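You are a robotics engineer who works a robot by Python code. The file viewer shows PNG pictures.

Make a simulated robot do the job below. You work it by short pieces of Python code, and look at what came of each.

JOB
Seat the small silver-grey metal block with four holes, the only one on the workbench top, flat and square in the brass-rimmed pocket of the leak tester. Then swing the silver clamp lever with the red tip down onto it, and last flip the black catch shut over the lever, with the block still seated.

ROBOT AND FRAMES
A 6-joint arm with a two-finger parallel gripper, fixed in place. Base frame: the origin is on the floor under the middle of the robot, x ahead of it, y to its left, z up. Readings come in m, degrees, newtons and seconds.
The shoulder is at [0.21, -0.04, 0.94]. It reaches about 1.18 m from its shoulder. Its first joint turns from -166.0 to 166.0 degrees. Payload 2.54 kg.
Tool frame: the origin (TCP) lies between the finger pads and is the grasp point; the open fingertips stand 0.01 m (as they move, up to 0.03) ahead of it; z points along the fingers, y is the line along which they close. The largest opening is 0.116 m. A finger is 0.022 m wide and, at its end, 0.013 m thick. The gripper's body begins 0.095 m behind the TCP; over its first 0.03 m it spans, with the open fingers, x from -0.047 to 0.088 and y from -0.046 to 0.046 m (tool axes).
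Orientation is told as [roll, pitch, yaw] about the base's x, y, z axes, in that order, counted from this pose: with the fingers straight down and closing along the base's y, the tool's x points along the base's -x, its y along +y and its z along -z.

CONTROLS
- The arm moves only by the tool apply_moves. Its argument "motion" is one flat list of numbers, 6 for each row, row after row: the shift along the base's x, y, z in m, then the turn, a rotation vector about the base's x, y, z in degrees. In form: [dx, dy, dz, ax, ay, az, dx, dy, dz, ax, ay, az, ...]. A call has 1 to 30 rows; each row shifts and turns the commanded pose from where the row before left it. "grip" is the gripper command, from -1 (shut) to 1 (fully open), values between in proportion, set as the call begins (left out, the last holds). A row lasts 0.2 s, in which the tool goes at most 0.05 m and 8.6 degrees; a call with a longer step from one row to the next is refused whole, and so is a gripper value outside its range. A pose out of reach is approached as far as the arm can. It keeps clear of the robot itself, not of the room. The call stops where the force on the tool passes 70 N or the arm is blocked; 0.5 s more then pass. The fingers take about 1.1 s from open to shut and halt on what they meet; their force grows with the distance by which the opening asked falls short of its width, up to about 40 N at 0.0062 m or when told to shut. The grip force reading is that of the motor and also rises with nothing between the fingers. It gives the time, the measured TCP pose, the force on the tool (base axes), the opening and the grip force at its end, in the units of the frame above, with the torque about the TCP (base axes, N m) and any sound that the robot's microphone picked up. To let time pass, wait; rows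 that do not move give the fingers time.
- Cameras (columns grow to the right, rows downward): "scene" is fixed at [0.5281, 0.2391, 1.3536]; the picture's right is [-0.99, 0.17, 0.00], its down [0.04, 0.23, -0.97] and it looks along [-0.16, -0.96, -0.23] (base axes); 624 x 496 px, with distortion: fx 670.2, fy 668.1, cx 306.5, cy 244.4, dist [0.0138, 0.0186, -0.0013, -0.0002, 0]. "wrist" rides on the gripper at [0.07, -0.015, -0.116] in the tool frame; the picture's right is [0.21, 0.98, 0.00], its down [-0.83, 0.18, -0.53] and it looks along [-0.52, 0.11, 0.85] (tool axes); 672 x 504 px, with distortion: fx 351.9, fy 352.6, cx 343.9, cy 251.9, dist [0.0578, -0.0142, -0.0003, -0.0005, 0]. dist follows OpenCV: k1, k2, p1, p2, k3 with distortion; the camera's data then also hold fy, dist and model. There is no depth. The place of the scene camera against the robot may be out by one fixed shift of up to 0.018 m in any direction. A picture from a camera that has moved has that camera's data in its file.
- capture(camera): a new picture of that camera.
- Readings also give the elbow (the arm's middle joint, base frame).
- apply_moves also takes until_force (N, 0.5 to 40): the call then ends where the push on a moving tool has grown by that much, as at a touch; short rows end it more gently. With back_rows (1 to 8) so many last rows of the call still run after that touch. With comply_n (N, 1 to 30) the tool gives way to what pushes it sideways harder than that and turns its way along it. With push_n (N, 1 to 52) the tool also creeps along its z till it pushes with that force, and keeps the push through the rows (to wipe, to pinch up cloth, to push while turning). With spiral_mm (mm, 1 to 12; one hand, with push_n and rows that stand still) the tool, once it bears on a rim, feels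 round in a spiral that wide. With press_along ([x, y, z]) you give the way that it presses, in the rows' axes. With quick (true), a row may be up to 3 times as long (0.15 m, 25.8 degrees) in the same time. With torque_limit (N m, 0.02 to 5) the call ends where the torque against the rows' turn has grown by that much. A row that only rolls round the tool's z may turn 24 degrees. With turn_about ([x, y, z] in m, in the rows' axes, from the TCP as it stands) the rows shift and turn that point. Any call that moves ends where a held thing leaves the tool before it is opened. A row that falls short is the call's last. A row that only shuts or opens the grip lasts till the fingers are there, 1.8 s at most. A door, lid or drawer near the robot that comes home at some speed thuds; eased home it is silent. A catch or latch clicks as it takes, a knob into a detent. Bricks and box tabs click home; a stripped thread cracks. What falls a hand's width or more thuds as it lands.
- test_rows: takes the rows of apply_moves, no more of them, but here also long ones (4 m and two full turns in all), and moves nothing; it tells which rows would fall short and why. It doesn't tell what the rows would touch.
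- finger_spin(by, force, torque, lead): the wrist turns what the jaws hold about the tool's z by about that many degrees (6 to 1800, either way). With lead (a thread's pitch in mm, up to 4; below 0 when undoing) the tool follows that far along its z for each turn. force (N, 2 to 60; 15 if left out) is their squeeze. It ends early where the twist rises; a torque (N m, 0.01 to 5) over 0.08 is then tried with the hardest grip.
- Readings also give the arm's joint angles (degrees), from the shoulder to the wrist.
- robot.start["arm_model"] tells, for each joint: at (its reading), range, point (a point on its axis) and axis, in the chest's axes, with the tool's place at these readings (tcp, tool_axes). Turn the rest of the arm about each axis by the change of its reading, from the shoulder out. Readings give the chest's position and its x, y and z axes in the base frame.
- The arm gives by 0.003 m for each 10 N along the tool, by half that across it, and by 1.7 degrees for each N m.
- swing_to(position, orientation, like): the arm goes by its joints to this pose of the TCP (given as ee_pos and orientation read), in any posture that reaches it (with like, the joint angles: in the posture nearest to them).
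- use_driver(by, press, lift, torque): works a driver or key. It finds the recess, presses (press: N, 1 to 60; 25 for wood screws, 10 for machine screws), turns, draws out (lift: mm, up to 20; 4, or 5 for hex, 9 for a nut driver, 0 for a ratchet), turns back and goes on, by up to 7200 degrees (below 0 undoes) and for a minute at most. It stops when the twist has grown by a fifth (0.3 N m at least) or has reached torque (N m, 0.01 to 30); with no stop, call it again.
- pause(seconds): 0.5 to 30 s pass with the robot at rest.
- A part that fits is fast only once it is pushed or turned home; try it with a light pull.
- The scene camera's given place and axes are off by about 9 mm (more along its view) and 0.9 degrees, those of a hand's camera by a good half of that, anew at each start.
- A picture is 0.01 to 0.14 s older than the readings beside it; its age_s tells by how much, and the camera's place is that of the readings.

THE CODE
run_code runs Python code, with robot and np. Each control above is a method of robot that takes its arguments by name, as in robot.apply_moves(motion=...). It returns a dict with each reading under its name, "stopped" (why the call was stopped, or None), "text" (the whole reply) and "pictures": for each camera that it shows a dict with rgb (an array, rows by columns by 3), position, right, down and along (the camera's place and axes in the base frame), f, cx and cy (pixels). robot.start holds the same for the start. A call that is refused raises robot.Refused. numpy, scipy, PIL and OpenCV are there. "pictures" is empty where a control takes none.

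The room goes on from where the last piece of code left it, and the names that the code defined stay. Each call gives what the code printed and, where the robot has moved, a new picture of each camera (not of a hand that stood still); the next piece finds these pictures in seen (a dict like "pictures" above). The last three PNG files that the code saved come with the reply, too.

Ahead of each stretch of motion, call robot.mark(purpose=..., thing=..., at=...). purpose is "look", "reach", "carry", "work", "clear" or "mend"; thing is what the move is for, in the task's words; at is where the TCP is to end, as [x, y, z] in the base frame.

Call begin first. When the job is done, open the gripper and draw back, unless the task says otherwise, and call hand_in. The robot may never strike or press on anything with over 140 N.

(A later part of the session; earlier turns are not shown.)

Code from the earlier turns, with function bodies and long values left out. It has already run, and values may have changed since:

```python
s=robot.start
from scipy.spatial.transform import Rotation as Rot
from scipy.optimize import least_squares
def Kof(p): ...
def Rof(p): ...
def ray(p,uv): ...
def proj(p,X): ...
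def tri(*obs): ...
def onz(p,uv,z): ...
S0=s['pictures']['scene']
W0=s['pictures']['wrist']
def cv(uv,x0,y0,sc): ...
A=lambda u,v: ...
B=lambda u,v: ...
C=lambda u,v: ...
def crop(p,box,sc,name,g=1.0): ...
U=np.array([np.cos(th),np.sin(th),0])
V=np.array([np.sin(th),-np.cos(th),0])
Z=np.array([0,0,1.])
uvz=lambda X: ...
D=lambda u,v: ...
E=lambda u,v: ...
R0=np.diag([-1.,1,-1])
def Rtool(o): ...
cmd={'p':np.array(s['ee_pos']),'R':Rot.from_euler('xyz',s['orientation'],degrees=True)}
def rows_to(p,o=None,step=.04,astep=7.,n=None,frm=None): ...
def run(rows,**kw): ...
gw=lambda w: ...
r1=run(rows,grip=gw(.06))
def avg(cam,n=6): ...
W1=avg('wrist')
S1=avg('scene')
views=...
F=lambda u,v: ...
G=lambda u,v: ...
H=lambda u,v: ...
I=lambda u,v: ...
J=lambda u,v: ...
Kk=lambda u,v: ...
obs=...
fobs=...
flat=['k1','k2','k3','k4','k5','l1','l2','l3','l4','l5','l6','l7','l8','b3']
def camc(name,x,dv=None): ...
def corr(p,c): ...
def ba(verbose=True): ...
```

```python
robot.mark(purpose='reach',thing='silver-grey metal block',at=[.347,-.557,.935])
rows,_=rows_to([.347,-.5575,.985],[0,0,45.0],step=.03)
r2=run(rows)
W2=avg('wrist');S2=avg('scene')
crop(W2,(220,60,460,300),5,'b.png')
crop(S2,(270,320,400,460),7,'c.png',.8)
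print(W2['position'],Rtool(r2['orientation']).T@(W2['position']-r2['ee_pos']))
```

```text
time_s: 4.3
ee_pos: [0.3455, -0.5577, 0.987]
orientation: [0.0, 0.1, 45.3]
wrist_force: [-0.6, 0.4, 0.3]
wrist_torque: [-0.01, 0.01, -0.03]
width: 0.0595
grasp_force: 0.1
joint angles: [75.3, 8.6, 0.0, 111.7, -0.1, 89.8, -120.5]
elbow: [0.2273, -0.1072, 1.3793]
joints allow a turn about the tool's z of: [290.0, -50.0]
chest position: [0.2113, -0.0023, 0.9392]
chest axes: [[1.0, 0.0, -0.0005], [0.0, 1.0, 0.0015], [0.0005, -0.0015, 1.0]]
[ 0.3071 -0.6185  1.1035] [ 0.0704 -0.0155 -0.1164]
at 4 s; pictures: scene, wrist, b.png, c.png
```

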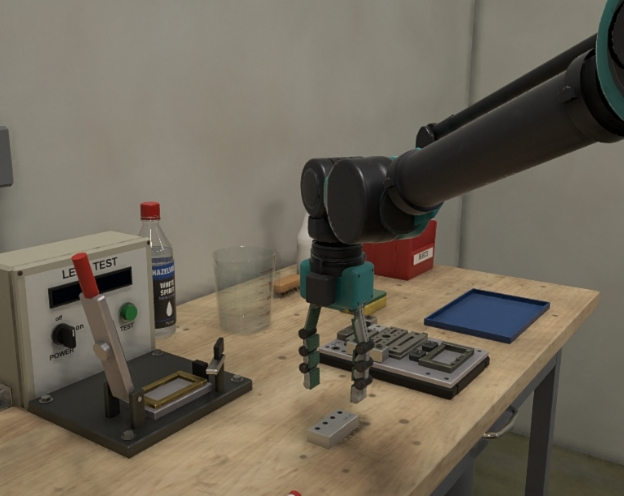

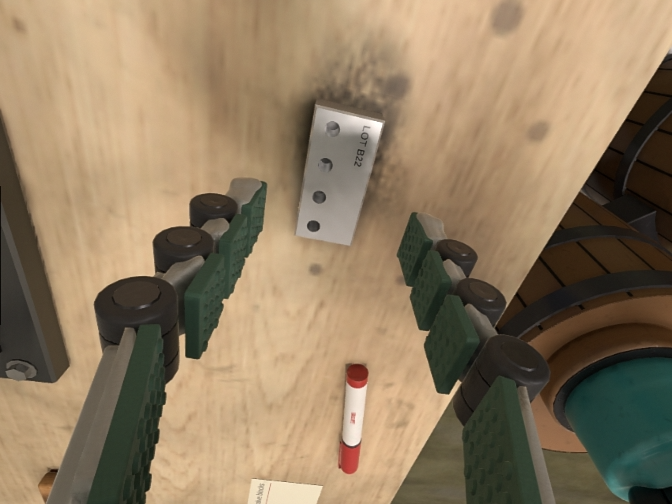

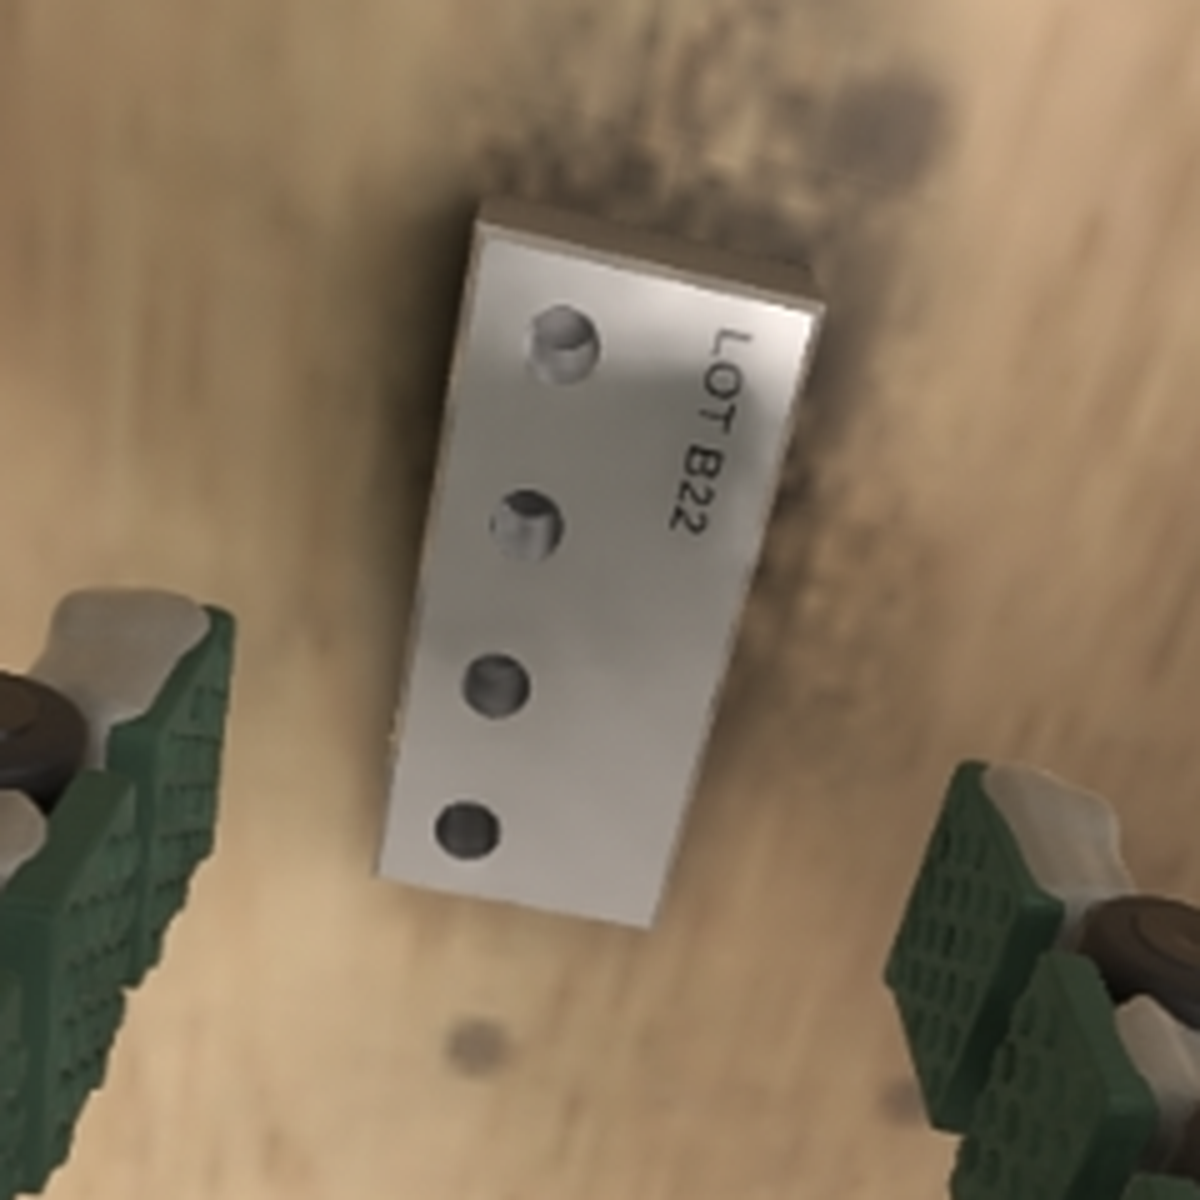

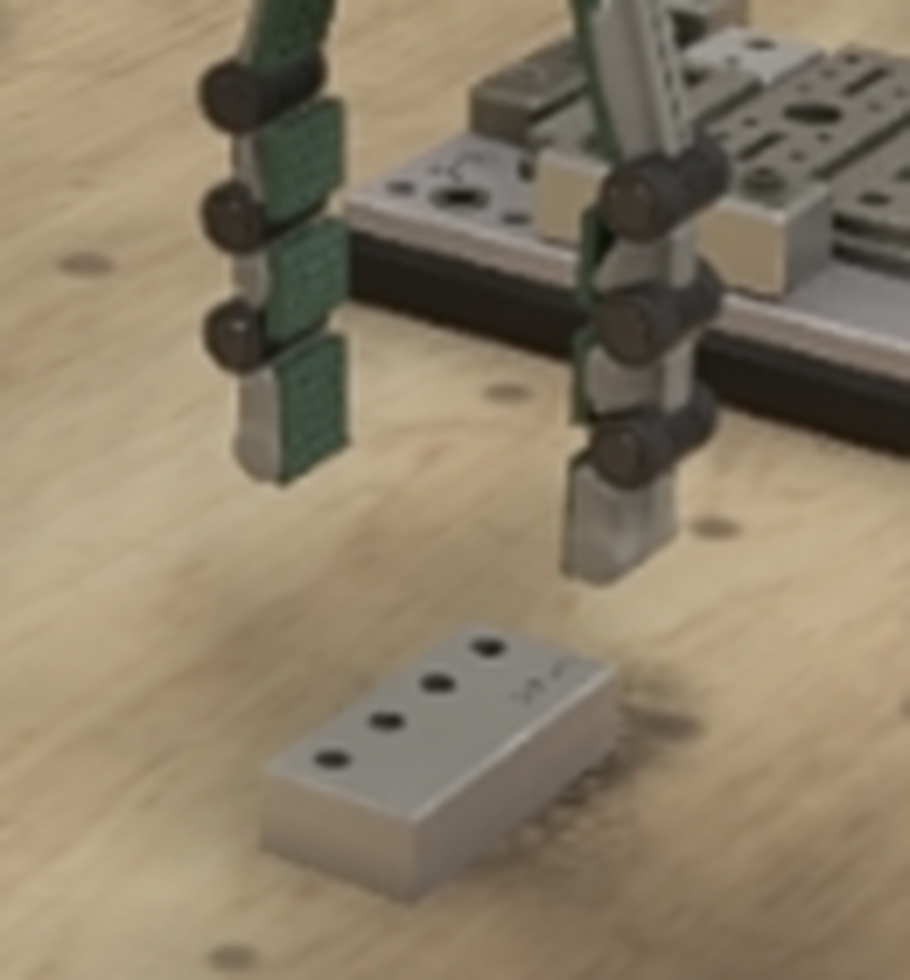

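```python
def addview(n,W,r): views[n]=(W,np.array(r['ee_pos']),Rtool(r['orientation']),r['width'])
addview('W0',W0,s);addview('W1',W1,r1);addview('W2',W2,r2)
L=lambda u,v:cv((u,v),270,320,7)
for k,uv in {'h1':J(563,345),'h2':J(527,525),'h3':J(496,685),'h4':J(467,830),'c1':J(477,222),'c2':J(825,306),'c3':J(654,930),'c4':J(376,877),'k1':J(476,1047),'k3':(506.5,17),'k4':(538.5,130.5),'l1':(251,479),'l2':(322.5,485.3),'scrA':(16,372.5)}.items(): obs[k]['W2']=uv
fobs+=[('W2','S',1,-1,L(351,441)),('W2','S',-1,-1,L(284,488)),('W2','S',-1,1,L(562,570)),('W1','S',-1,1,Kk(540,803))]
def ba(show=None):
    names=list(obs);vn=list(views);ws=sorted({round(views[f[0]][3],3) for f in fobs})
    # nominal hand-eye
    tn=np.mean([v[2].T@(v[0]['position']-v[1]) for v in views.values()],0);Rn=Rot.from_matrix([v[2].T@Rof(v[0]) for v in views.values()]).mean().as_matrix()
    base={}
    for k,v in views.items():
        Rc=Rof(v[0])@Rn.T;Rm=Rot.from_matrix([Rc,v[2]]).mean().as_matrix()
        base[k]=((v[0]['position']-Rm@tn+v[1])/2,Rm)
    o1=13+2*len(ws);o=o1+6*len(vn)
    def tool(k,x):
        d=x[o1+6*vn.index(k):][:6];return base[k][0]+d[:3],Rot.from_rotvec(d[3:]).as_matrix()@base[k][1]
    def wcam(t,R,x):
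        q=dict(W0);q['position']=t+R@tn;q['right'],q['down'],q['along']=(R@Rn).T;return corr(q,x[:6])
    def cam(k,x):
        if k=='S': return corr(S0,x[6:12])
        q=wcam(*tool(k,x),x);q['rgb']=views[k][0]['rgb'];return q
    x0=np.r_[np.zeros(12),.011,np.ravel([[w/2,.015] for w in ws]),np.zeros(6*len(vn))]
    x0=np.r_[x0,np.ravel([tri(*[(cam(v,x0),uv) for v,uv in obs[n].items()])[0] for n in names])]
    def res(x,lab=None):
        cams={v:cam(v,x) for v in vn+['S']};r=[x[:3]/.003,x[3:6]/np.radians(.4),x[6:9]/.009,x[9:12]/np.radians(.7),[(x[12]-.011)/.001]]
        r.append((x[o1:o].reshape(-1,6)/np.r_[[.0006]*3,[np.radians(.12)]*3]).ravel())
        r.append([(x[13+2*i]-w/2)/.0015 for i,w in enumerate(ws)])
        P=x[o:].reshape(-1,3)
        for v in cams:
            idx=[i for i,n in enumerate(names) if v in obs[n]]
            if not idx: continue
            e=proj(cams[v],P[idx])-np.array([obs[names[i]][v] for i in idx]);r.append(e.ravel()/.4)
            if lab is not None: lab+= [(v,names[i],ee) for i,ee in zip(idx,e)]
        for tv,c,sx,sy,uv in fobs:
            j=13+2*ws.index(round(views[tv][3],3));t,R=tool(tv,x);X=t+R@np.array([sx*x[12],sy*x[j],x[j+1]])
            e=proj(cams[c],X)[0]-uv;r.append(e/.7)
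            if lab is not None: lab.append((c,(tv,sx,sy),e))
        zz=np.array([P[names.index(n),2] for n in flat]);r.append((zz-zz.mean())/.0007)
        return np.concatenate(r)
    sol=least_squares(res,x0,x_scale=.01,max_nfev=30);x=sol.x;lab=[];res(x,lab)
    print('wrist',x[:3],np.degrees(x[3:6]),'scene',x[6:9],np.degrees(x[9:12]),'fing',ws,x[12:o1],'cost',sol.cost)
    print([l for l in lab if np.linalg.norm(l[2])>1])
    for k in vn: print(k,tool(k,x)[0],Rot.from_matrix(tool(k,x)[1]@R0).as_euler('xyz',degrees=True))
    P=dict(zip(names,x[o:].reshape(-1,3)))
    for n in (show or names): print(n,P[n],uvz(P[n]))
    return x,P,{v:cam(v,x) for v in vn+['S']},{v:tool(v,x) for v in vn},(lambda t,R:wcam(np.array(t),R,x))
xc,P,cams,tools,wcam=ba()
```

```text
wrist [0.0045 0.0023 0.0025] [ 0.0039 -0.0399  0.1251] scene [ 0.0054 -0.01    0.0068] [ 0.0743  0.2598 -0.3855] fing [0.059, 0.116] [ 0.011   0.0301  0.0179  0.0582 -0.0003] cost 32.5902017993967
[]
W0 [ 0.2386 -0.3443  1.2616] [-0.0956  0.0963 -0.0661]
W1 [ 0.3501 -0.5669  1.1126] [ 0.281  -0.2984 45.6648]
W2 [ 0.345  -0.5576  0.987 ] [-0.0779  0.1013 45.1951]
h1 [ 0.3319 -0.5822  0.9266] [-0.1882  0.6432  0.9266]
h2 [ 0.3447 -0.5695  0.9266] [-0.1702  0.6436  0.9266]
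h3 [ 0.3574 -0.5568  0.9263] [-0.1523  0.6439  0.9263]
h4 [ 0.3701 -0.5441  0.9264] [-0.1343  0.6442  0.9264]
c1 [ 0.3328 -0.5952  0.9252] [-0.197   0.6528  0.9252]
c2 [ 0.309  -0.5713  0.9254] [-0.1964  0.6191  0.9254]
c3 [ 0.3594 -0.5211  0.9253] [-0.1252  0.6206  0.9253]
c4 [ 0.3827 -0.5444  0.9254] [-0.1258  0.6535  0.9254]
b3 [ 0.3599 -0.5215  0.9087] [-0.1252  0.6211  0.9087]
k1 [ 0.3946 -0.5095  0.9084] [-0.0924  0.6377  0.9084]
k2 [ 0.3495 -0.4704  0.9088] [-0.0956  0.5782  0.9088]
k3 [ 0.2424 -0.5762  0.909 ] [-0.2461  0.5747  0.909 ]
k4 [ 0.2441 -0.5188  0.9089] [-0.2037  0.536   0.9089]
k5 [ 0.6515 -0.1678  0.9088] [0.3319 0.5852 0.9088]
l1 [ 0.6037 -0.3259  0.9089] [0.185  0.6607 0.9089]
l2 [ 0.5495 -0.2729  0.9087] [0.1855 0.5848 0.9087]
l3 [ 0.6386 -0.1841  0.9092] [0.3112 0.5873 0.9092]
l4 [ 0.6934 -0.2364  0.9088] [0.3116 0.663  0.9088]
l5 [ 0.7235 -0.206   0.9088] [0.3543 0.6635 0.9088]
l6 [ 0.6695 -0.1532  0.9087] [0.3549 0.5881 0.9087]
l7 [ 0.7594 -0.0636  0.909 ] [0.4818 0.5905 0.909 ]
l8 [ 0.8135 -0.1165  0.9088] [0.4813 0.6661 0.9088]
scrA [ 0.6085 -0.5614  0.9313] [0.0189 0.8277 0.9313]
scrB [ 0.4623 -0.7081  0.9317] [-0.1883  0.8244  0.9317]
scrC [ 0.7309 -0.6832  0.9307] [0.0163 1.0004 0.9307]
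pin [ 0.5951 -0.5836  0.966 ] [-0.0064  0.8335  0.966 ]
tip [ 0.6537 -0.5687  1.1618] [0.045  0.8653 1.1618]
rimn [ 0.5775 -0.6067  0.9447] [-0.0353  0.8369  0.9447]
at 4 s; pictures: none, as the robot has not moved
```

```python
tgt=np.array([.346,-.558,.937])
robot.mark(purpose='reach',thing='silver-grey metal block',at=tgt.tolist())
d=tgt-tools['W2'][0]
rows=[np.r_[d*f,0,0,-.2*f] for f in (.4,.3,.2,.1)]
r3=run(rows)
W3=avg('wrist');S3=avg('scene')
crop(W3,(220,100,460,340),5,'b.png')
crop(S3,(270,350,400,490),7,'c.png',.8)
```

```text
time_s: 5.4
ee_pos: [0.3458, -0.559, 0.9372]
orientation: [0.0, 0.1, 45.3]
wrist_force: [0.1, -1.4, -0.6]
wrist_torque: [-0.04, 0.04, 0.02]
width: 0.0595
grasp_force: 0.1
joint angles: [75.3, 11.5, 0.0, 119.2, -0.1, 89.9, -120.5]
elbow: [0.2335, -0.1277, 1.3758]
joints allow a turn about the tool's z of: [290.0, -50.0]
chest position: [0.2113, -0.0024, 0.9392]
chest axes: [[1.0, 0.0, -0.0005], [0.0, 1.0, 0.0016], [0.0005, -0.0016, 1.0]]
at 5 s; pictures: scene, wrist, b.png, c.png
```

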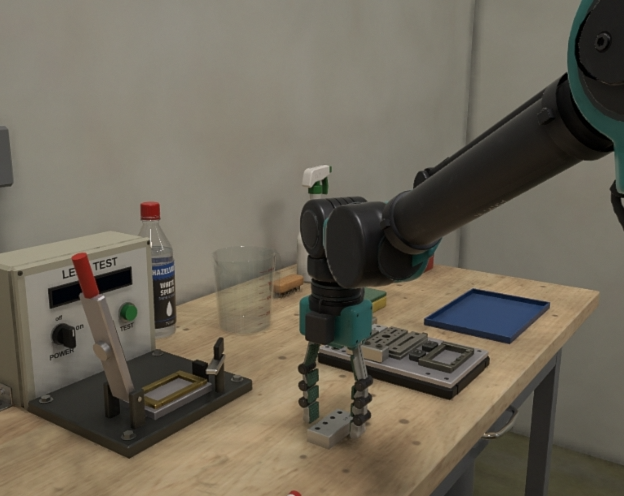

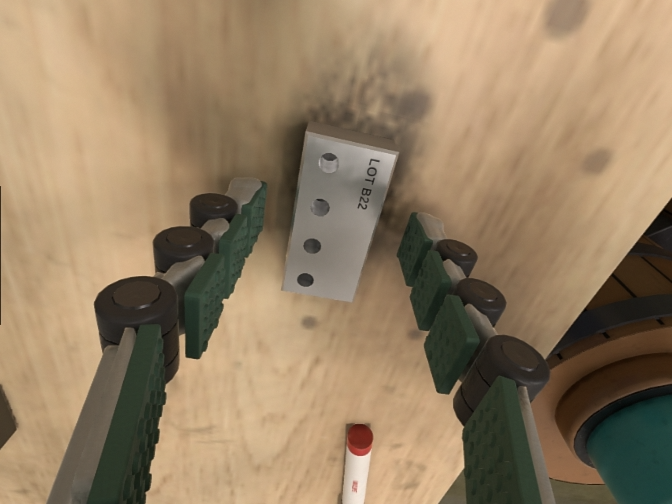

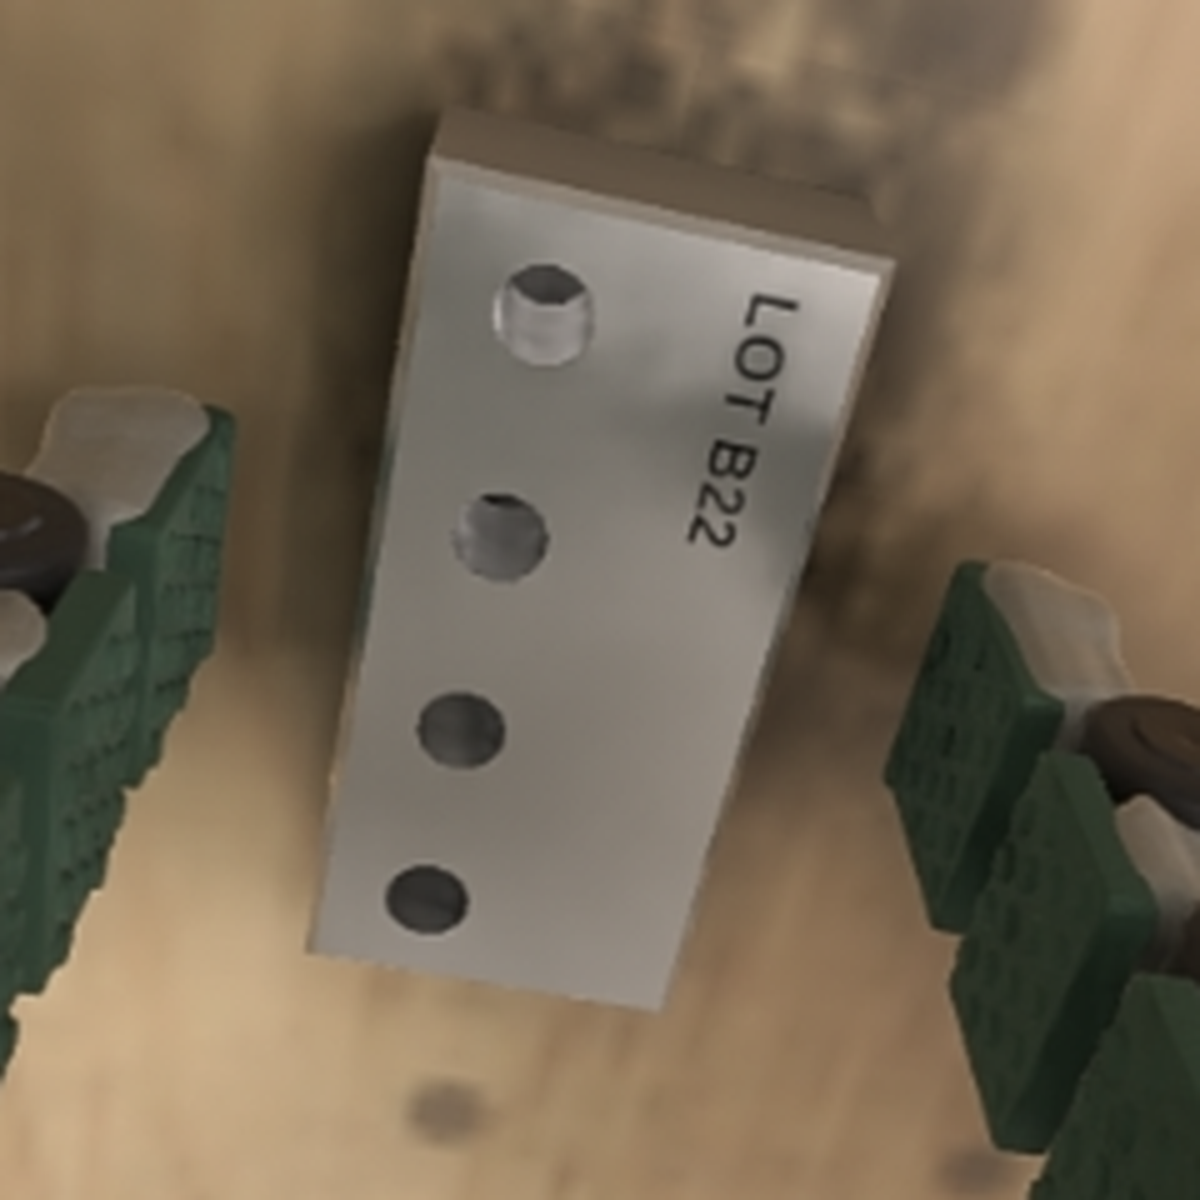

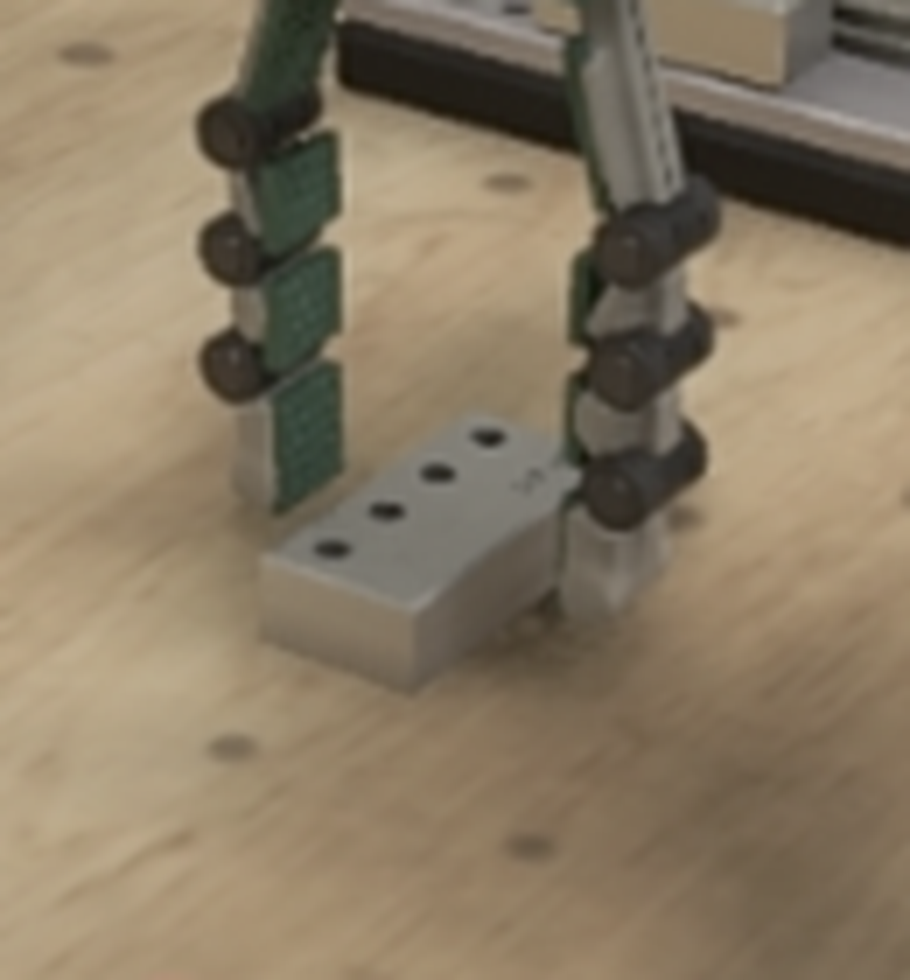

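```python
addview('W3',W3,r3)
M=lambda u,v:cv((u,v),220,100,5);N=lambda u,v:cv((u,v),270,350,7)
for k,uv in {'h1':M(544,315),'h2':M(500,537),'h3':M(461,730),'h4':M(427,900),'c1':M(428,153),'c2':M(896,262),'c3':M(663,1012),'c4':M(306,951),'k1':M(445,1113),'k3':(565,14.5),'k4':(597.5,160.5)}.items(): obs[k]['W3']=uv
fobs+=[('W3','S',1,-1,N(344,468)),('W3','S',-1,-1,N(278,517))]
r4=run([np.zeros(6)],grip=gw(.025))
W4=avg('wrist');S4=avg('scene')
crop(W4,(220,100,460,340),5,'b.png')
crop(S4,(290,390,380,460),12,'c.png',.8)
```

```text
time_s: 6.6
ee_pos: [0.3461, -0.5564, 0.9379]
orientation: [0.1, 0.1, 45.3]
wrist_force: [0.1, -0.4, 0.1]
mean force: [-0.14, 0.0, 0.04]
wrist_torque: [0.02, 0.0, -0.02]
width: 0.034
grasp_force: 33.5
joint angles: [75.2, 11.5, 0.0, 119.2, -0.1, 90.0, -120.4]
elbow: [0.2335, -0.1277, 1.3758]
joints allow a turn about the tool's z of: [290.0, -50.0]
chest position: [0.2113, -0.0023, 0.9392]
chest axes: [[1.0, 0.0, -0.0005], [0.0, 1.0, 0.0015], [0.0005, -0.0015, 1.0]]
at 7 s; pictures: scene, wrist, b.png, c.png
```

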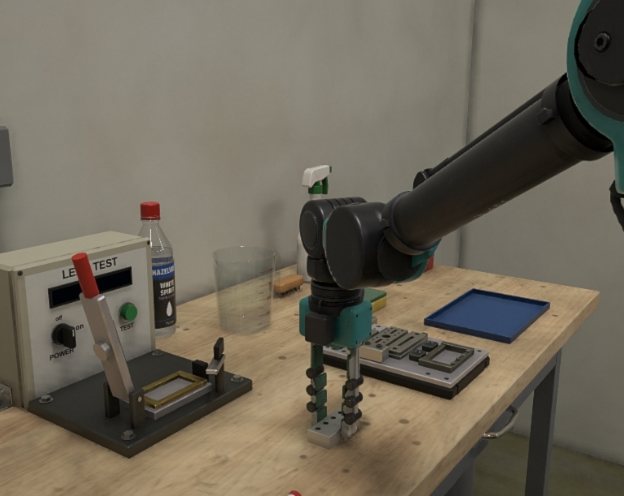

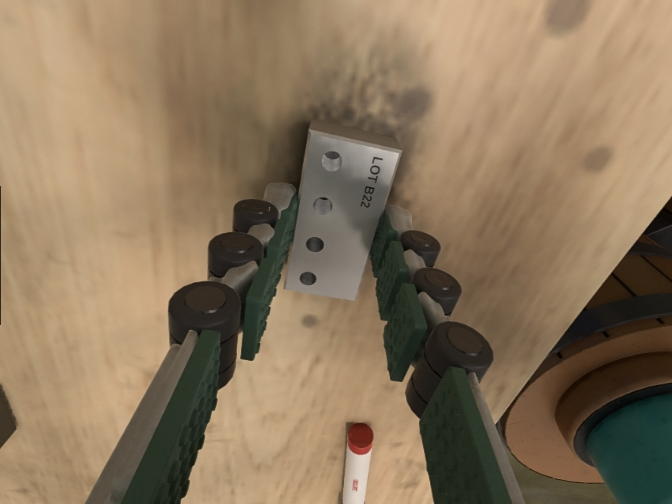

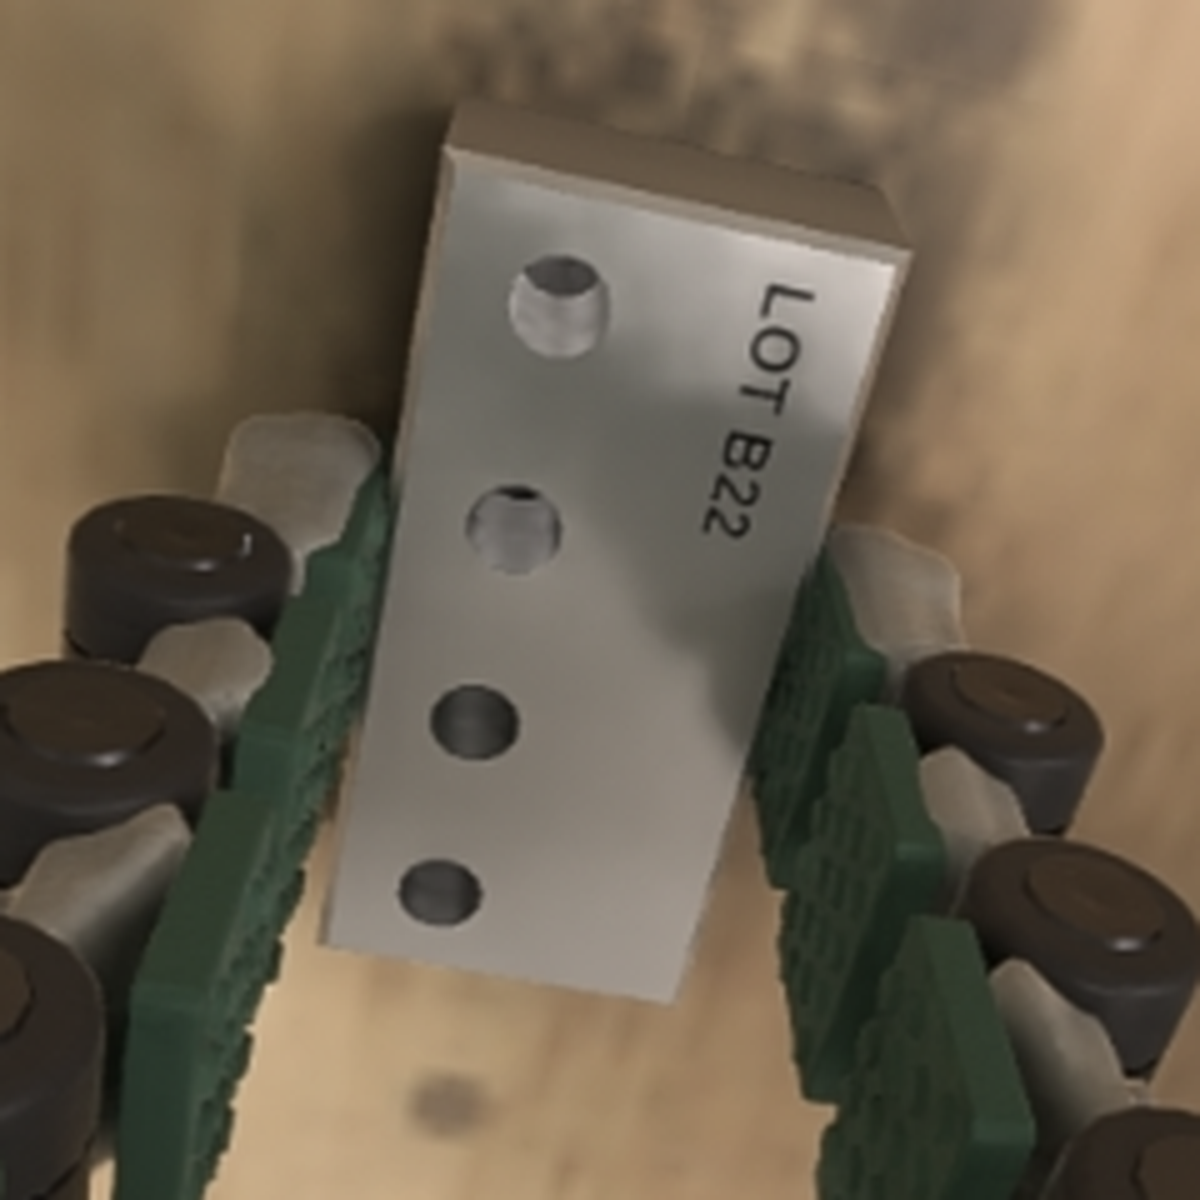

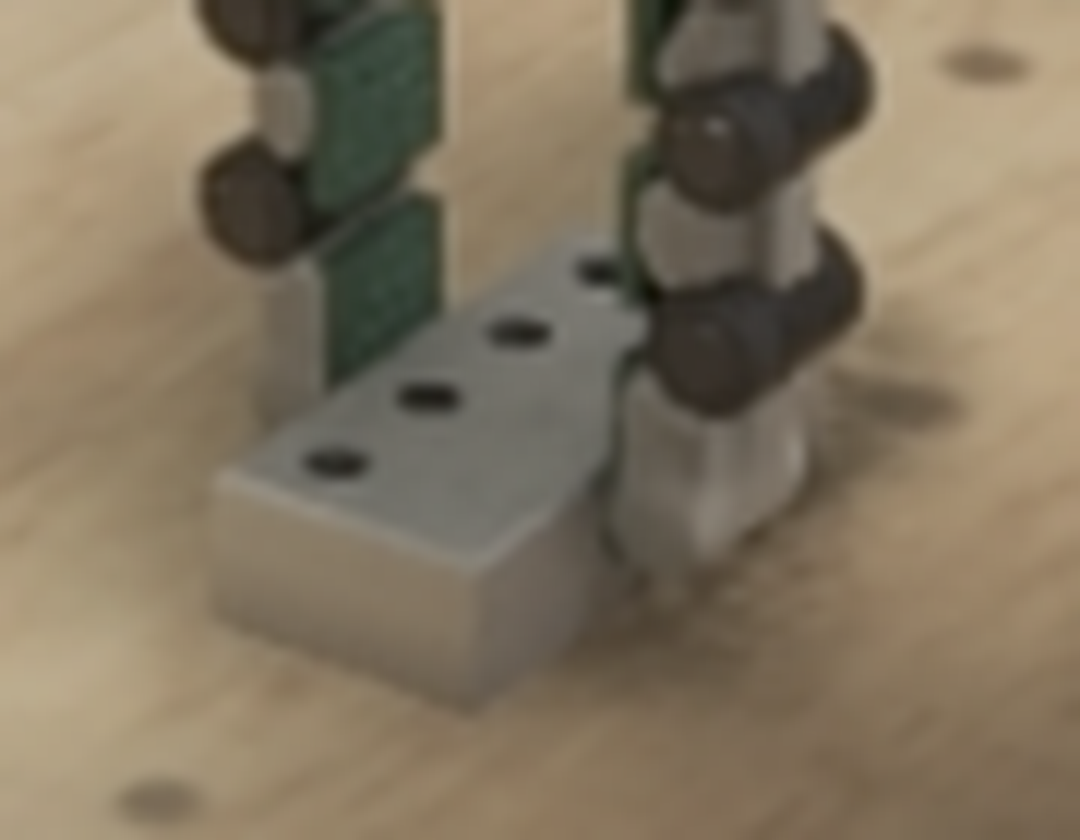

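```python
obs['fin_n']={'S':D(972,172),'W1':I(232,590)}
obs['fin_f']={'S':D(1010,103),'W1':I(72,362)}
obs['bar1']={'S':D(974,363),'W1':I(503,716)}
obs['bar2']={'S':D(890,358),'W1':I(420,730)}
obs['nestn']={'S':D(480,703),'W1':I(440,924)}
obs['nestb']={'S':D(482,762),'W1':I(467,903)}
xc,P,cams,tools,wcam=ba(['c1','c2','c3','c4','h1','h4','k1','scrA','scrB','pin','tip','rimn','fin_n','fin_f','bar1','bar2','nestn','nestb'])
zr=P['rimn'][2]
for n,uv in [('r',(895,435)),('f',(678,362))]: X=onz(cams['S'],D(*uv),zr);print(n,X,uvz(X))
for n,uv in [('l',(119,864)),('inl',(140,823)),('inr',(352,862)),('inf',(45,459))]: X=onz(cams['W1'],I(*uv),zr);print(n,X,uvz(X))
print(cmd['p'],cmd['R'].as_euler('xyz',degrees=True))
```

```text
wrist [0.0042 0.0023 0.0024] [ 0.0313 -0.0331  0.1116] scene [ 0.0051 -0.0087  0.0057] [ 0.1699  0.2529 -0.4059] fing [0.059, 0.116] [ 0.011   0.0301  0.0181  0.0581 -0.0001] cost 51.83717958334401
[('W1', 'k4', array([-0.027 , -1.0026])), ('S', 'fin_n', array([-0.9038, -0.7927])), ('W1', ('W1', -1, -1), array([-0.9655, -0.3086]))]
W0 [ 0.2385 -0.3445  1.2618] [-0.088   0.0613 -0.0379]
W1 [ 0.3502 -0.5673  1.1128] [ 0.2841 -0.3287 45.6864]
W2 [ 0.3452 -0.558   0.9871] [-0.0777  0.0736 45.2216]
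W3 [ 0.3453 -0.558   0.9366] [-0.0161  0.1982 45.2309]
c1 [ 0.333  -0.5957  0.9249] [-0.1971  0.6533  0.9249]
c2 [ 0.3091 -0.5717  0.9253] [-0.1965  0.6195  0.9253]
c3 [ 0.3597 -0.5215  0.9252] [-0.1252  0.621   0.9252]
c4 [ 0.3831 -0.5449  0.9253] [-0.1258  0.6541  0.9253]
h1 [ 0.3321 -0.5825  0.9266] [-0.1883  0.6436  0.9266]
h4 [ 0.3703 -0.5444  0.9263] [-0.1344  0.6445  0.9263]
k1 [ 0.3948 -0.5098  0.9082] [-0.0925  0.6381  0.9082]
scrA [ 0.609  -0.5617  0.9311] [0.019  0.8282 0.9311]
scrB [ 0.4625 -0.7084  0.9318] [-0.1883  0.8247  0.9318]
pin [ 0.5955 -0.5839  0.9658] [-0.0064  0.834   0.9658]
tip [ 0.6544 -0.5692  1.1616] [0.0452 0.8661 1.1616]
rimn [ 0.5779 -0.607   0.9445] [-0.0352  0.8374  0.9445]
fin_n [ 0.4952 -0.6608  1.0022] [-0.1314  0.8152  1.0022]
fin_f [ 0.4858 -0.692   1.0014] [-0.1603  0.8302  1.0014]
bar1 [ 0.4948 -0.6263  0.9793] [-0.1069  0.791   0.9793]
bar2 [ 0.5093 -0.6321  0.9791] [-0.1009  0.8055  0.9791]
nestn [ 0.5786 -0.6004  0.9367] [-0.03    0.8332  0.9367]
nestb [ 0.5785 -0.6     0.9261] [-0.0297  0.8329  0.9261]
r [ 0.5084 -0.6769  0.9445] [-0.1338  0.8359  0.9445]
f [ 0.5474 -0.7153  0.9445] [-0.1343  0.8906  0.9445]
l [ 0.6156 -0.6458  0.9445] [-0.0369  0.8915  0.9445]
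inl [ 0.603  -0.6494  0.9445] [-0.0482  0.8849  0.9445]
inr [ 0.5743 -0.6209  0.9445] [-0.0476  0.8444  0.9445]
inf [ 0.5494 -0.7019  0.9445] [-0.1233  0.8828  0.9445]
[ 0.348  -0.5579  0.935 ] [ 0.   0.  44.8]
at 7 s; pictures: none, as the robot has not moved
```

```python
from scipy.interpolate import PchipInterpolator
def path(wps,o=None,step=.035,astep=7.):
    pts=np.array([cmd['p']]+[np.array(w,float) for w in wps]);sl=np.r_[0,np.cumsum(np.linalg.norm(np.diff(pts,axis=0),axis=1))]
    R1=cmd['R'] if o is None else (o if isinstance(o,Rot) else Rot.from_euler('xyz',o,degrees=True))
    rv=(R1*cmd['R'].inv()).as_rotvec(degrees=True)
    n=int(np.ceil(max(sl[-1]/step,np.linalg.norm(rv)/astep)))
    t=np.linspace(0,1,n+1)
    q=PchipInterpolator(sl,pts)(t*sl[-1])
    return [np.r_[d,rv*dt] for d,dt in zip(np.diff(q,axis=0),np.diff(t))]
robot.mark(purpose='carry',thing='silver-grey metal block',at=[.5624,-.6614,.966])
rows=path([[.352,-.559,.985],[.41,-.585,1.055],[.50,-.63,1.065],[.5624,-.6614,1.04]],[0,0,45.2],step=.03)
r5=run(rows)
W5=avg('wrist');S5=avg('scene')
crop(W5,(200,0,520,330),4,'b.png')
crop(S5,(95,290,245,445),7,'c.png',.8)
```

```text
time_s: 9.3
ee_pos: [0.5627, -0.6618, 1.0419]
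orientation: [0.1, 0.1, 45.3]
wrist_force: [0.3, -1.1, -0.4]
wrist_torque: [-0.01, 0.03, -0.01]
width: 0.0336
grasp_force: 33.5
joint angles: [60.4, 29.5, 0.0, 95.4, -0.2, 90.0, -105.5]
elbow: [0.3173, -0.2305, 1.3278]
joints allow a turn about the tool's z of: [270.0, -60.0]
chest position: [0.2115, -0.0028, 0.9391]
chest axes: [[1.0, -0.0001, -0.0007], [0.0001, 1.0, 0.002], [0.0007, -0.002, 1.0]]
at 9 s; pictures: scene, wrist, b.png, c.png
```

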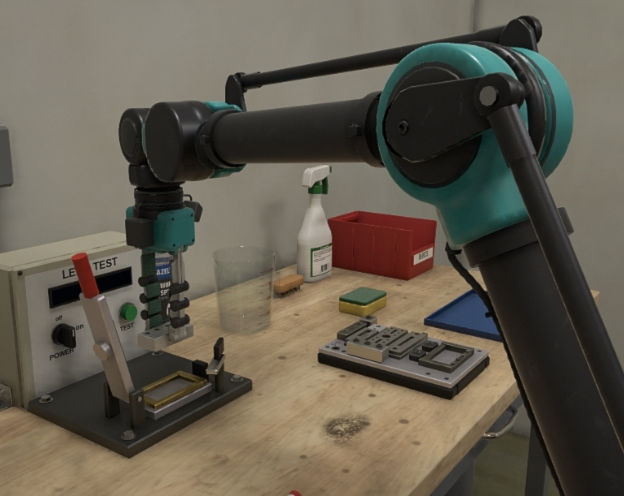

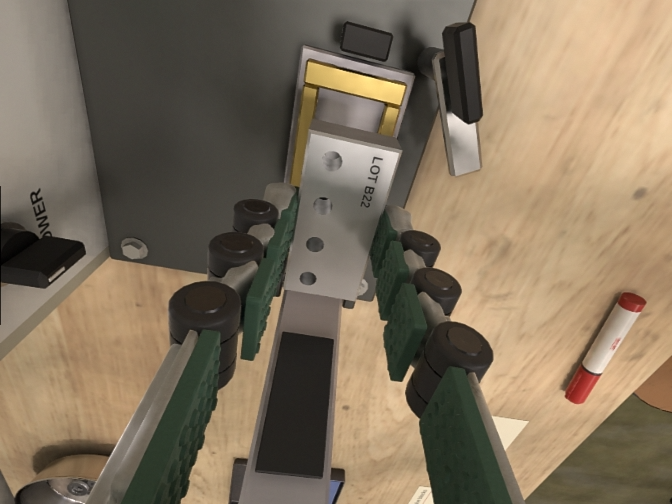

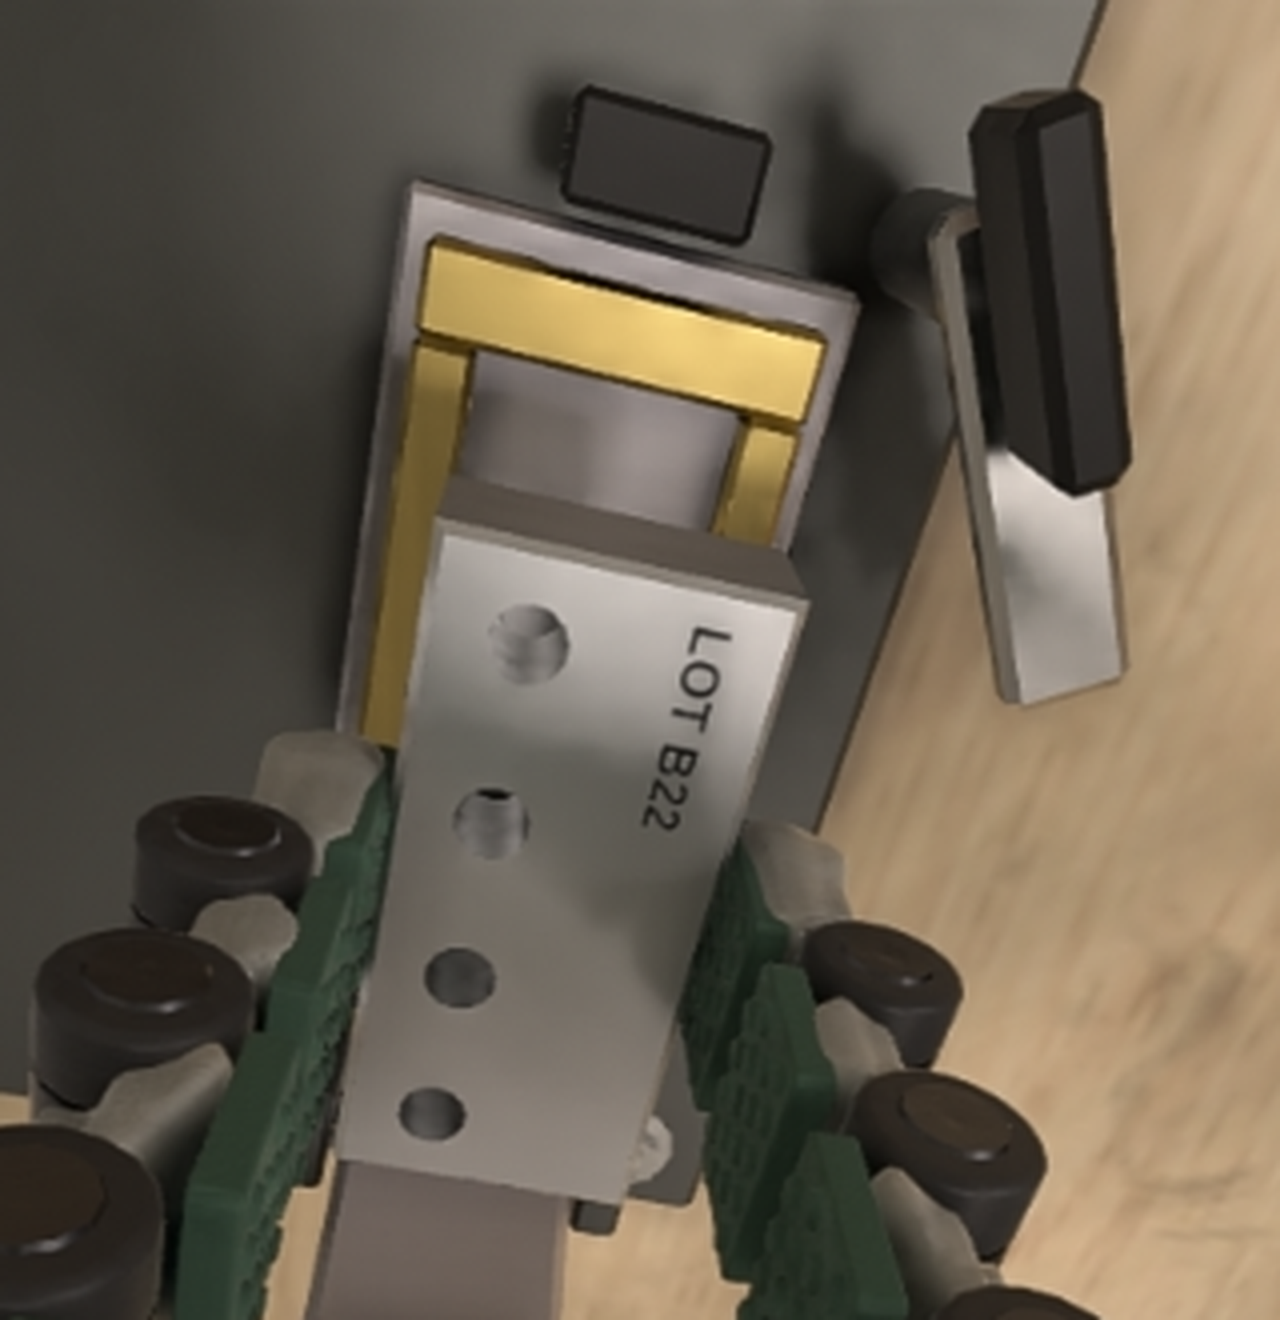

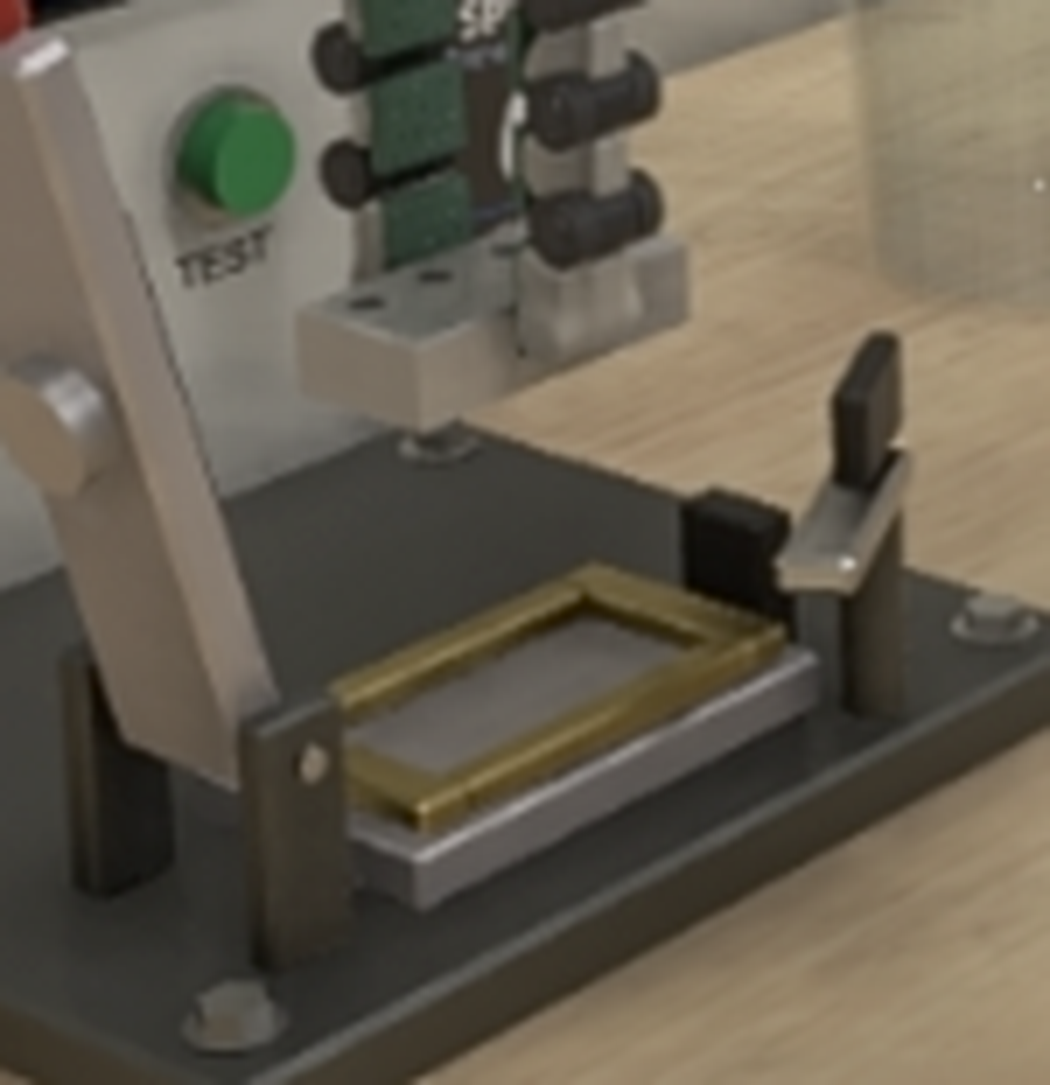

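```python
addview('W5',W5,r5)
O=lambda u,v:cv((u,v),200,0,4);Q=lambda u,v:cv((u,v),95,290,7)
obs['rimr']={'S':D(893,437),'W5':O(824,343)}
obs['rimf']={'S':D(678,362),'W5':O(432,243)}
obs['nestr']={'S':D(935,468),'W5':O(857,303)}
obs['bar1']['W5']=O(1121,677);obs['bar2']['W5']=O(1019,704)
obs['scrC']['W5']=(132.5,248.5)
obs['k1']['W5']=(640,193)
obs['l2']['W5']=(528.5,420.7)
obs['joint']={'W5':O(462,350),'W1':I(45,461)}
obs['floorf']={'W5':O(476,353),'W1':I(80,468),'S':D(672,418)}
obs['fin_n']={'S':D(972,168),'W1':I(232,585),'W5':O(1103,476)}
obs['fin_f']={'S':D(1010,103),'W1':I(68,364),'W5':O(1063,120)}
xc,P,cams,tools,wcam=ba(['c1','c2','c3','c4','k1','scrA','scrB','scrC','pin','tip','rimn','rimr','rimf','joint','floorf','fin_n','fin_f','bar1','bar2','nestn','nestr','nestb'])
# block in hand by PnP on its measured model
bn=['h1','h2','h3','h4','c1','c2','c3','c4']
cen=np.mean([P[k] for k in bn[4:]],0);cen[2]=P['k1'][2]
e=(P['c3']+P['c4']-P['c1']-P['c2']);ang=np.arctan2(e[1],e[0]);Rb=Rot.from_euler('z',ang).as_matrix()
model=np.array([Rb.T@(P[k]-cen) for k in bn]);print(np.degrees(ang),model)
def blockpose(ob,x0):
    f=lambda x:np.concatenate([(proj(c,x[:3]+model[ix]@Rot.from_euler('xyz',x[3:],degrees=True).as_matrix().T)-np.array(uv)).ravel() for c,ix,uv in ob])
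    so=least_squares(f,x0);return so.x,np.abs(so.fun).max()
uv5=[O(528,644),O(491,823),O(460,978),O(432,1114),O(437,516),O(809,600),O(622,1204),O(336,1157)]
bp,er=blockpose([(cams['W5'],list(range(8)),uv5)],[.56,-.66,1.01,0,0,45]);print(bp,er,uvz(bp[:3]))
Xb=bp[:3]+model@Rot.from_euler('xyz',bp[3:],degrees=True).as_matrix().T
print((proj(cams['S'],Xb)-[95,290]+.5)*7-.5)
zr=P['rimr'][2]
for n,uv in [('outL0',(416,347)),('outL1',(362,725)),('outR0',(796,436)),('outR1',(772,540)),('inL',(467,355)),('inL1',(447,472)),('inR',(749,426)),('inR1',(723,532)),('endinL',(420,328)),('endinR',(803,421))]: X=onz(cams['W5'],O(*uv),zr);print(n,X,uvz(X))
```

```text
wrist [0.0041 0.0024 0.0025] [ 0.0021 -0.0557  0.1165] scene [ 0.0039 -0.0091  0.0057] [ 0.1345  0.3276 -0.4059] fing [0.059, 0.116] [0.011  0.0301 0.0183 0.0582 0.0001] cost 76.52503792430095
[('W1', 'k4', array([-0.0418, -1.0156])), ('W1', 'floorf', array([-0.486 , -0.9316])), ('S', 'fin_n', array([-0.0515, -1.1153])), ('S', 'bar1', array([-0.301 ,  1.1776])), ('S', 'floorf', array([-0.918 ,  0.5438])), ('W1', ('W1', -1, -1), array([-0.9692, -0.2853])), ('S', ('W1', 1, -1), array([ 0.9771, -0.3245]))]
W0 [ 0.2388 -0.3446  1.2619] [-0.0445  0.1031 -0.0345]
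W1 [ 0.3502 -0.5672  1.1128] [ 0.2577 -0.2884 45.6747]
W2 [ 0.3453 -0.558   0.987 ] [-0.0703  0.0952 45.2212]
W3 [ 0.3453 -0.5581  0.9364] [-0.0118  0.2117 45.2286]
W5 [ 0.5623 -0.6617  1.0422] [ 0.0866 -0.0229 45.2789]
c1 [ 0.333  -0.5958  0.9245] [-0.1972  0.6534  0.9245]
c2 [ 0.3091 -0.5718  0.9249] [-0.1966  0.6195  0.9249]
c3 [ 0.3598 -0.5215  0.9249] [-0.1252  0.6211  0.9249]
c4 [ 0.3832 -0.545   0.925 ] [-0.1259  0.6542  0.925 ]
k1 [ 0.3949 -0.5099  0.9078] [-0.0924  0.6383  0.9078]
scrA [ 0.6092 -0.562   0.9308] [0.0189 0.8286 0.9308]
scrB [ 0.4625 -0.7088  0.9313] [-0.1885  0.8251  0.9313]
scrC [ 0.7308 -0.6835  0.9299] [0.016  1.0004 0.9299]
pin [ 0.5957 -0.5842  0.9655] [-0.0064  0.8343  0.9655]
tip [ 0.6546 -0.5695  1.1613] [0.0451 0.8665 1.1613]
rimn [ 0.5781 -0.6074  0.9442] [-0.0353  0.8377  0.9442]
rimr [ 0.5086 -0.6764  0.9441] [-0.1333  0.8357  0.9441]
rimf [ 0.5468 -0.7147  0.9444] [-0.1343  0.8898  0.9444]
joint [ 0.5508 -0.7023  0.9434] [-0.1226  0.884   0.9434]
floorf [ 0.5498 -0.7001  0.9391] [-0.1218  0.8818  0.9391]
fin_n [ 0.494  -0.6612  1.003 ] [-0.1325  0.8147  1.003 ]
fin_f [ 0.4859 -0.6922  1.0019] [-0.1604  0.8303  1.0019]
bar1 [ 0.496  -0.6268  0.9778] [-0.1063  0.7922  0.9778]
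bar2 [ 0.5089 -0.632   0.9798] [-0.1011  0.805   0.9798]
nestn [ 0.5788 -0.6007  0.9364] [-0.03    0.8336  0.9364]
nestr [ 0.5019 -0.677   0.9371] [-0.1383  0.8313  0.9371]
nestb [ 0.5787 -0.6003  0.9258] [-0.0298  0.8333  0.9258]
45.0461878431616 [[-0.027  -0.007   0.0184]
 [-0.009  -0.0071  0.0183]
 [ 0.009  -0.0071  0.0181]
 [ 0.027  -0.0071  0.0181]
 [-0.0357 -0.0169  0.0167]
 [-0.0356  0.0169  0.0171]
 [ 0.0357  0.0166  0.0171]
 [ 0.0356 -0.0166  0.0172]]
[ 0.5621 -0.662   1.0135 -0.4169 -0.4707 45.1519] 0.2739178102955293 [-0.0857  0.8642  1.0135]
[[573.8512 221.271 ]
 [507.9935 245.7102]
 [440.1571 271.6816]
 [370.1112 297.6115]
 [570.5211 207.6108]
 [689.8747 240.8342]
 [421.1501 343.1863]
 [302.2729 304.2631]]
outL0 [ 0.5558 -0.706   0.9441] [-0.1217  0.8902  0.9441]
outL1 [ 0.5948 -0.667   0.9441] [-0.0666  0.8912  0.9441]
outR0 [ 0.5172 -0.668   0.9441] [-0.1213  0.836   0.9441]
outR1 [ 0.5267 -0.6573  0.9441] [-0.1069  0.8354  0.9441]
inL [ 0.5505 -0.7014  0.9441] [-0.1222  0.8832  0.9441]
inL1 [ 0.5615 -0.6906  0.9441] [-0.1067  0.8837  0.9441]
inR [ 0.5221 -0.6727  0.9441] [-0.1212  0.8429  0.9441]
inR1 [ 0.5322 -0.6621  0.9441] [-0.1066  0.8428  0.9441]
endinL [ 0.554  -0.7075  0.9441] [-0.1241  0.89    0.9441]
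endinR [ 0.5154 -0.6692  0.9441] [-0.1233  0.8356  0.9441]
at 9 s; pictures: none, as the robot has not moved
```

```python
d=U*.0009-V*.0004+Z*(-.063)
rows=[np.r_[d*f,0,0,-.3*f] for f in (.35,.3,.2,.1,.05)]
r6=run(rows)
W6=avg('wrist');S6=avg('scene')
crop(W6,(220,60,460,300),5,'b.png')
crop(S6,(95,325,245,445),8,'c.png',.8)
```

```text
time_s: 10.7
ee_pos: [0.5626, -0.6612, 0.9803]
orientation: [0.1, 0.1, 45.3]
wrist_force: [0.4, -0.7, -1.0]
wrist_torque: [0.03, 0.02, -0.02]
width: 0.0336
grasp_force: 33.6
joint angles: [60.4, 30.7, 0.0, 104.0, -0.1, 89.9, -105.5]
elbow: [0.3272, -0.2383, 1.3222]
joints allow a turn about the tool's z of: [270.0, -60.0]
chest position: [0.2115, -0.0028, 0.9391]
chest axes: [[1.0, 0.0, -0.0007], [0.0, 1.0, 0.002], [0.0007, -0.002, 1.0]]
at 11 s; pictures: scene, wrist, b.png, c.png
```

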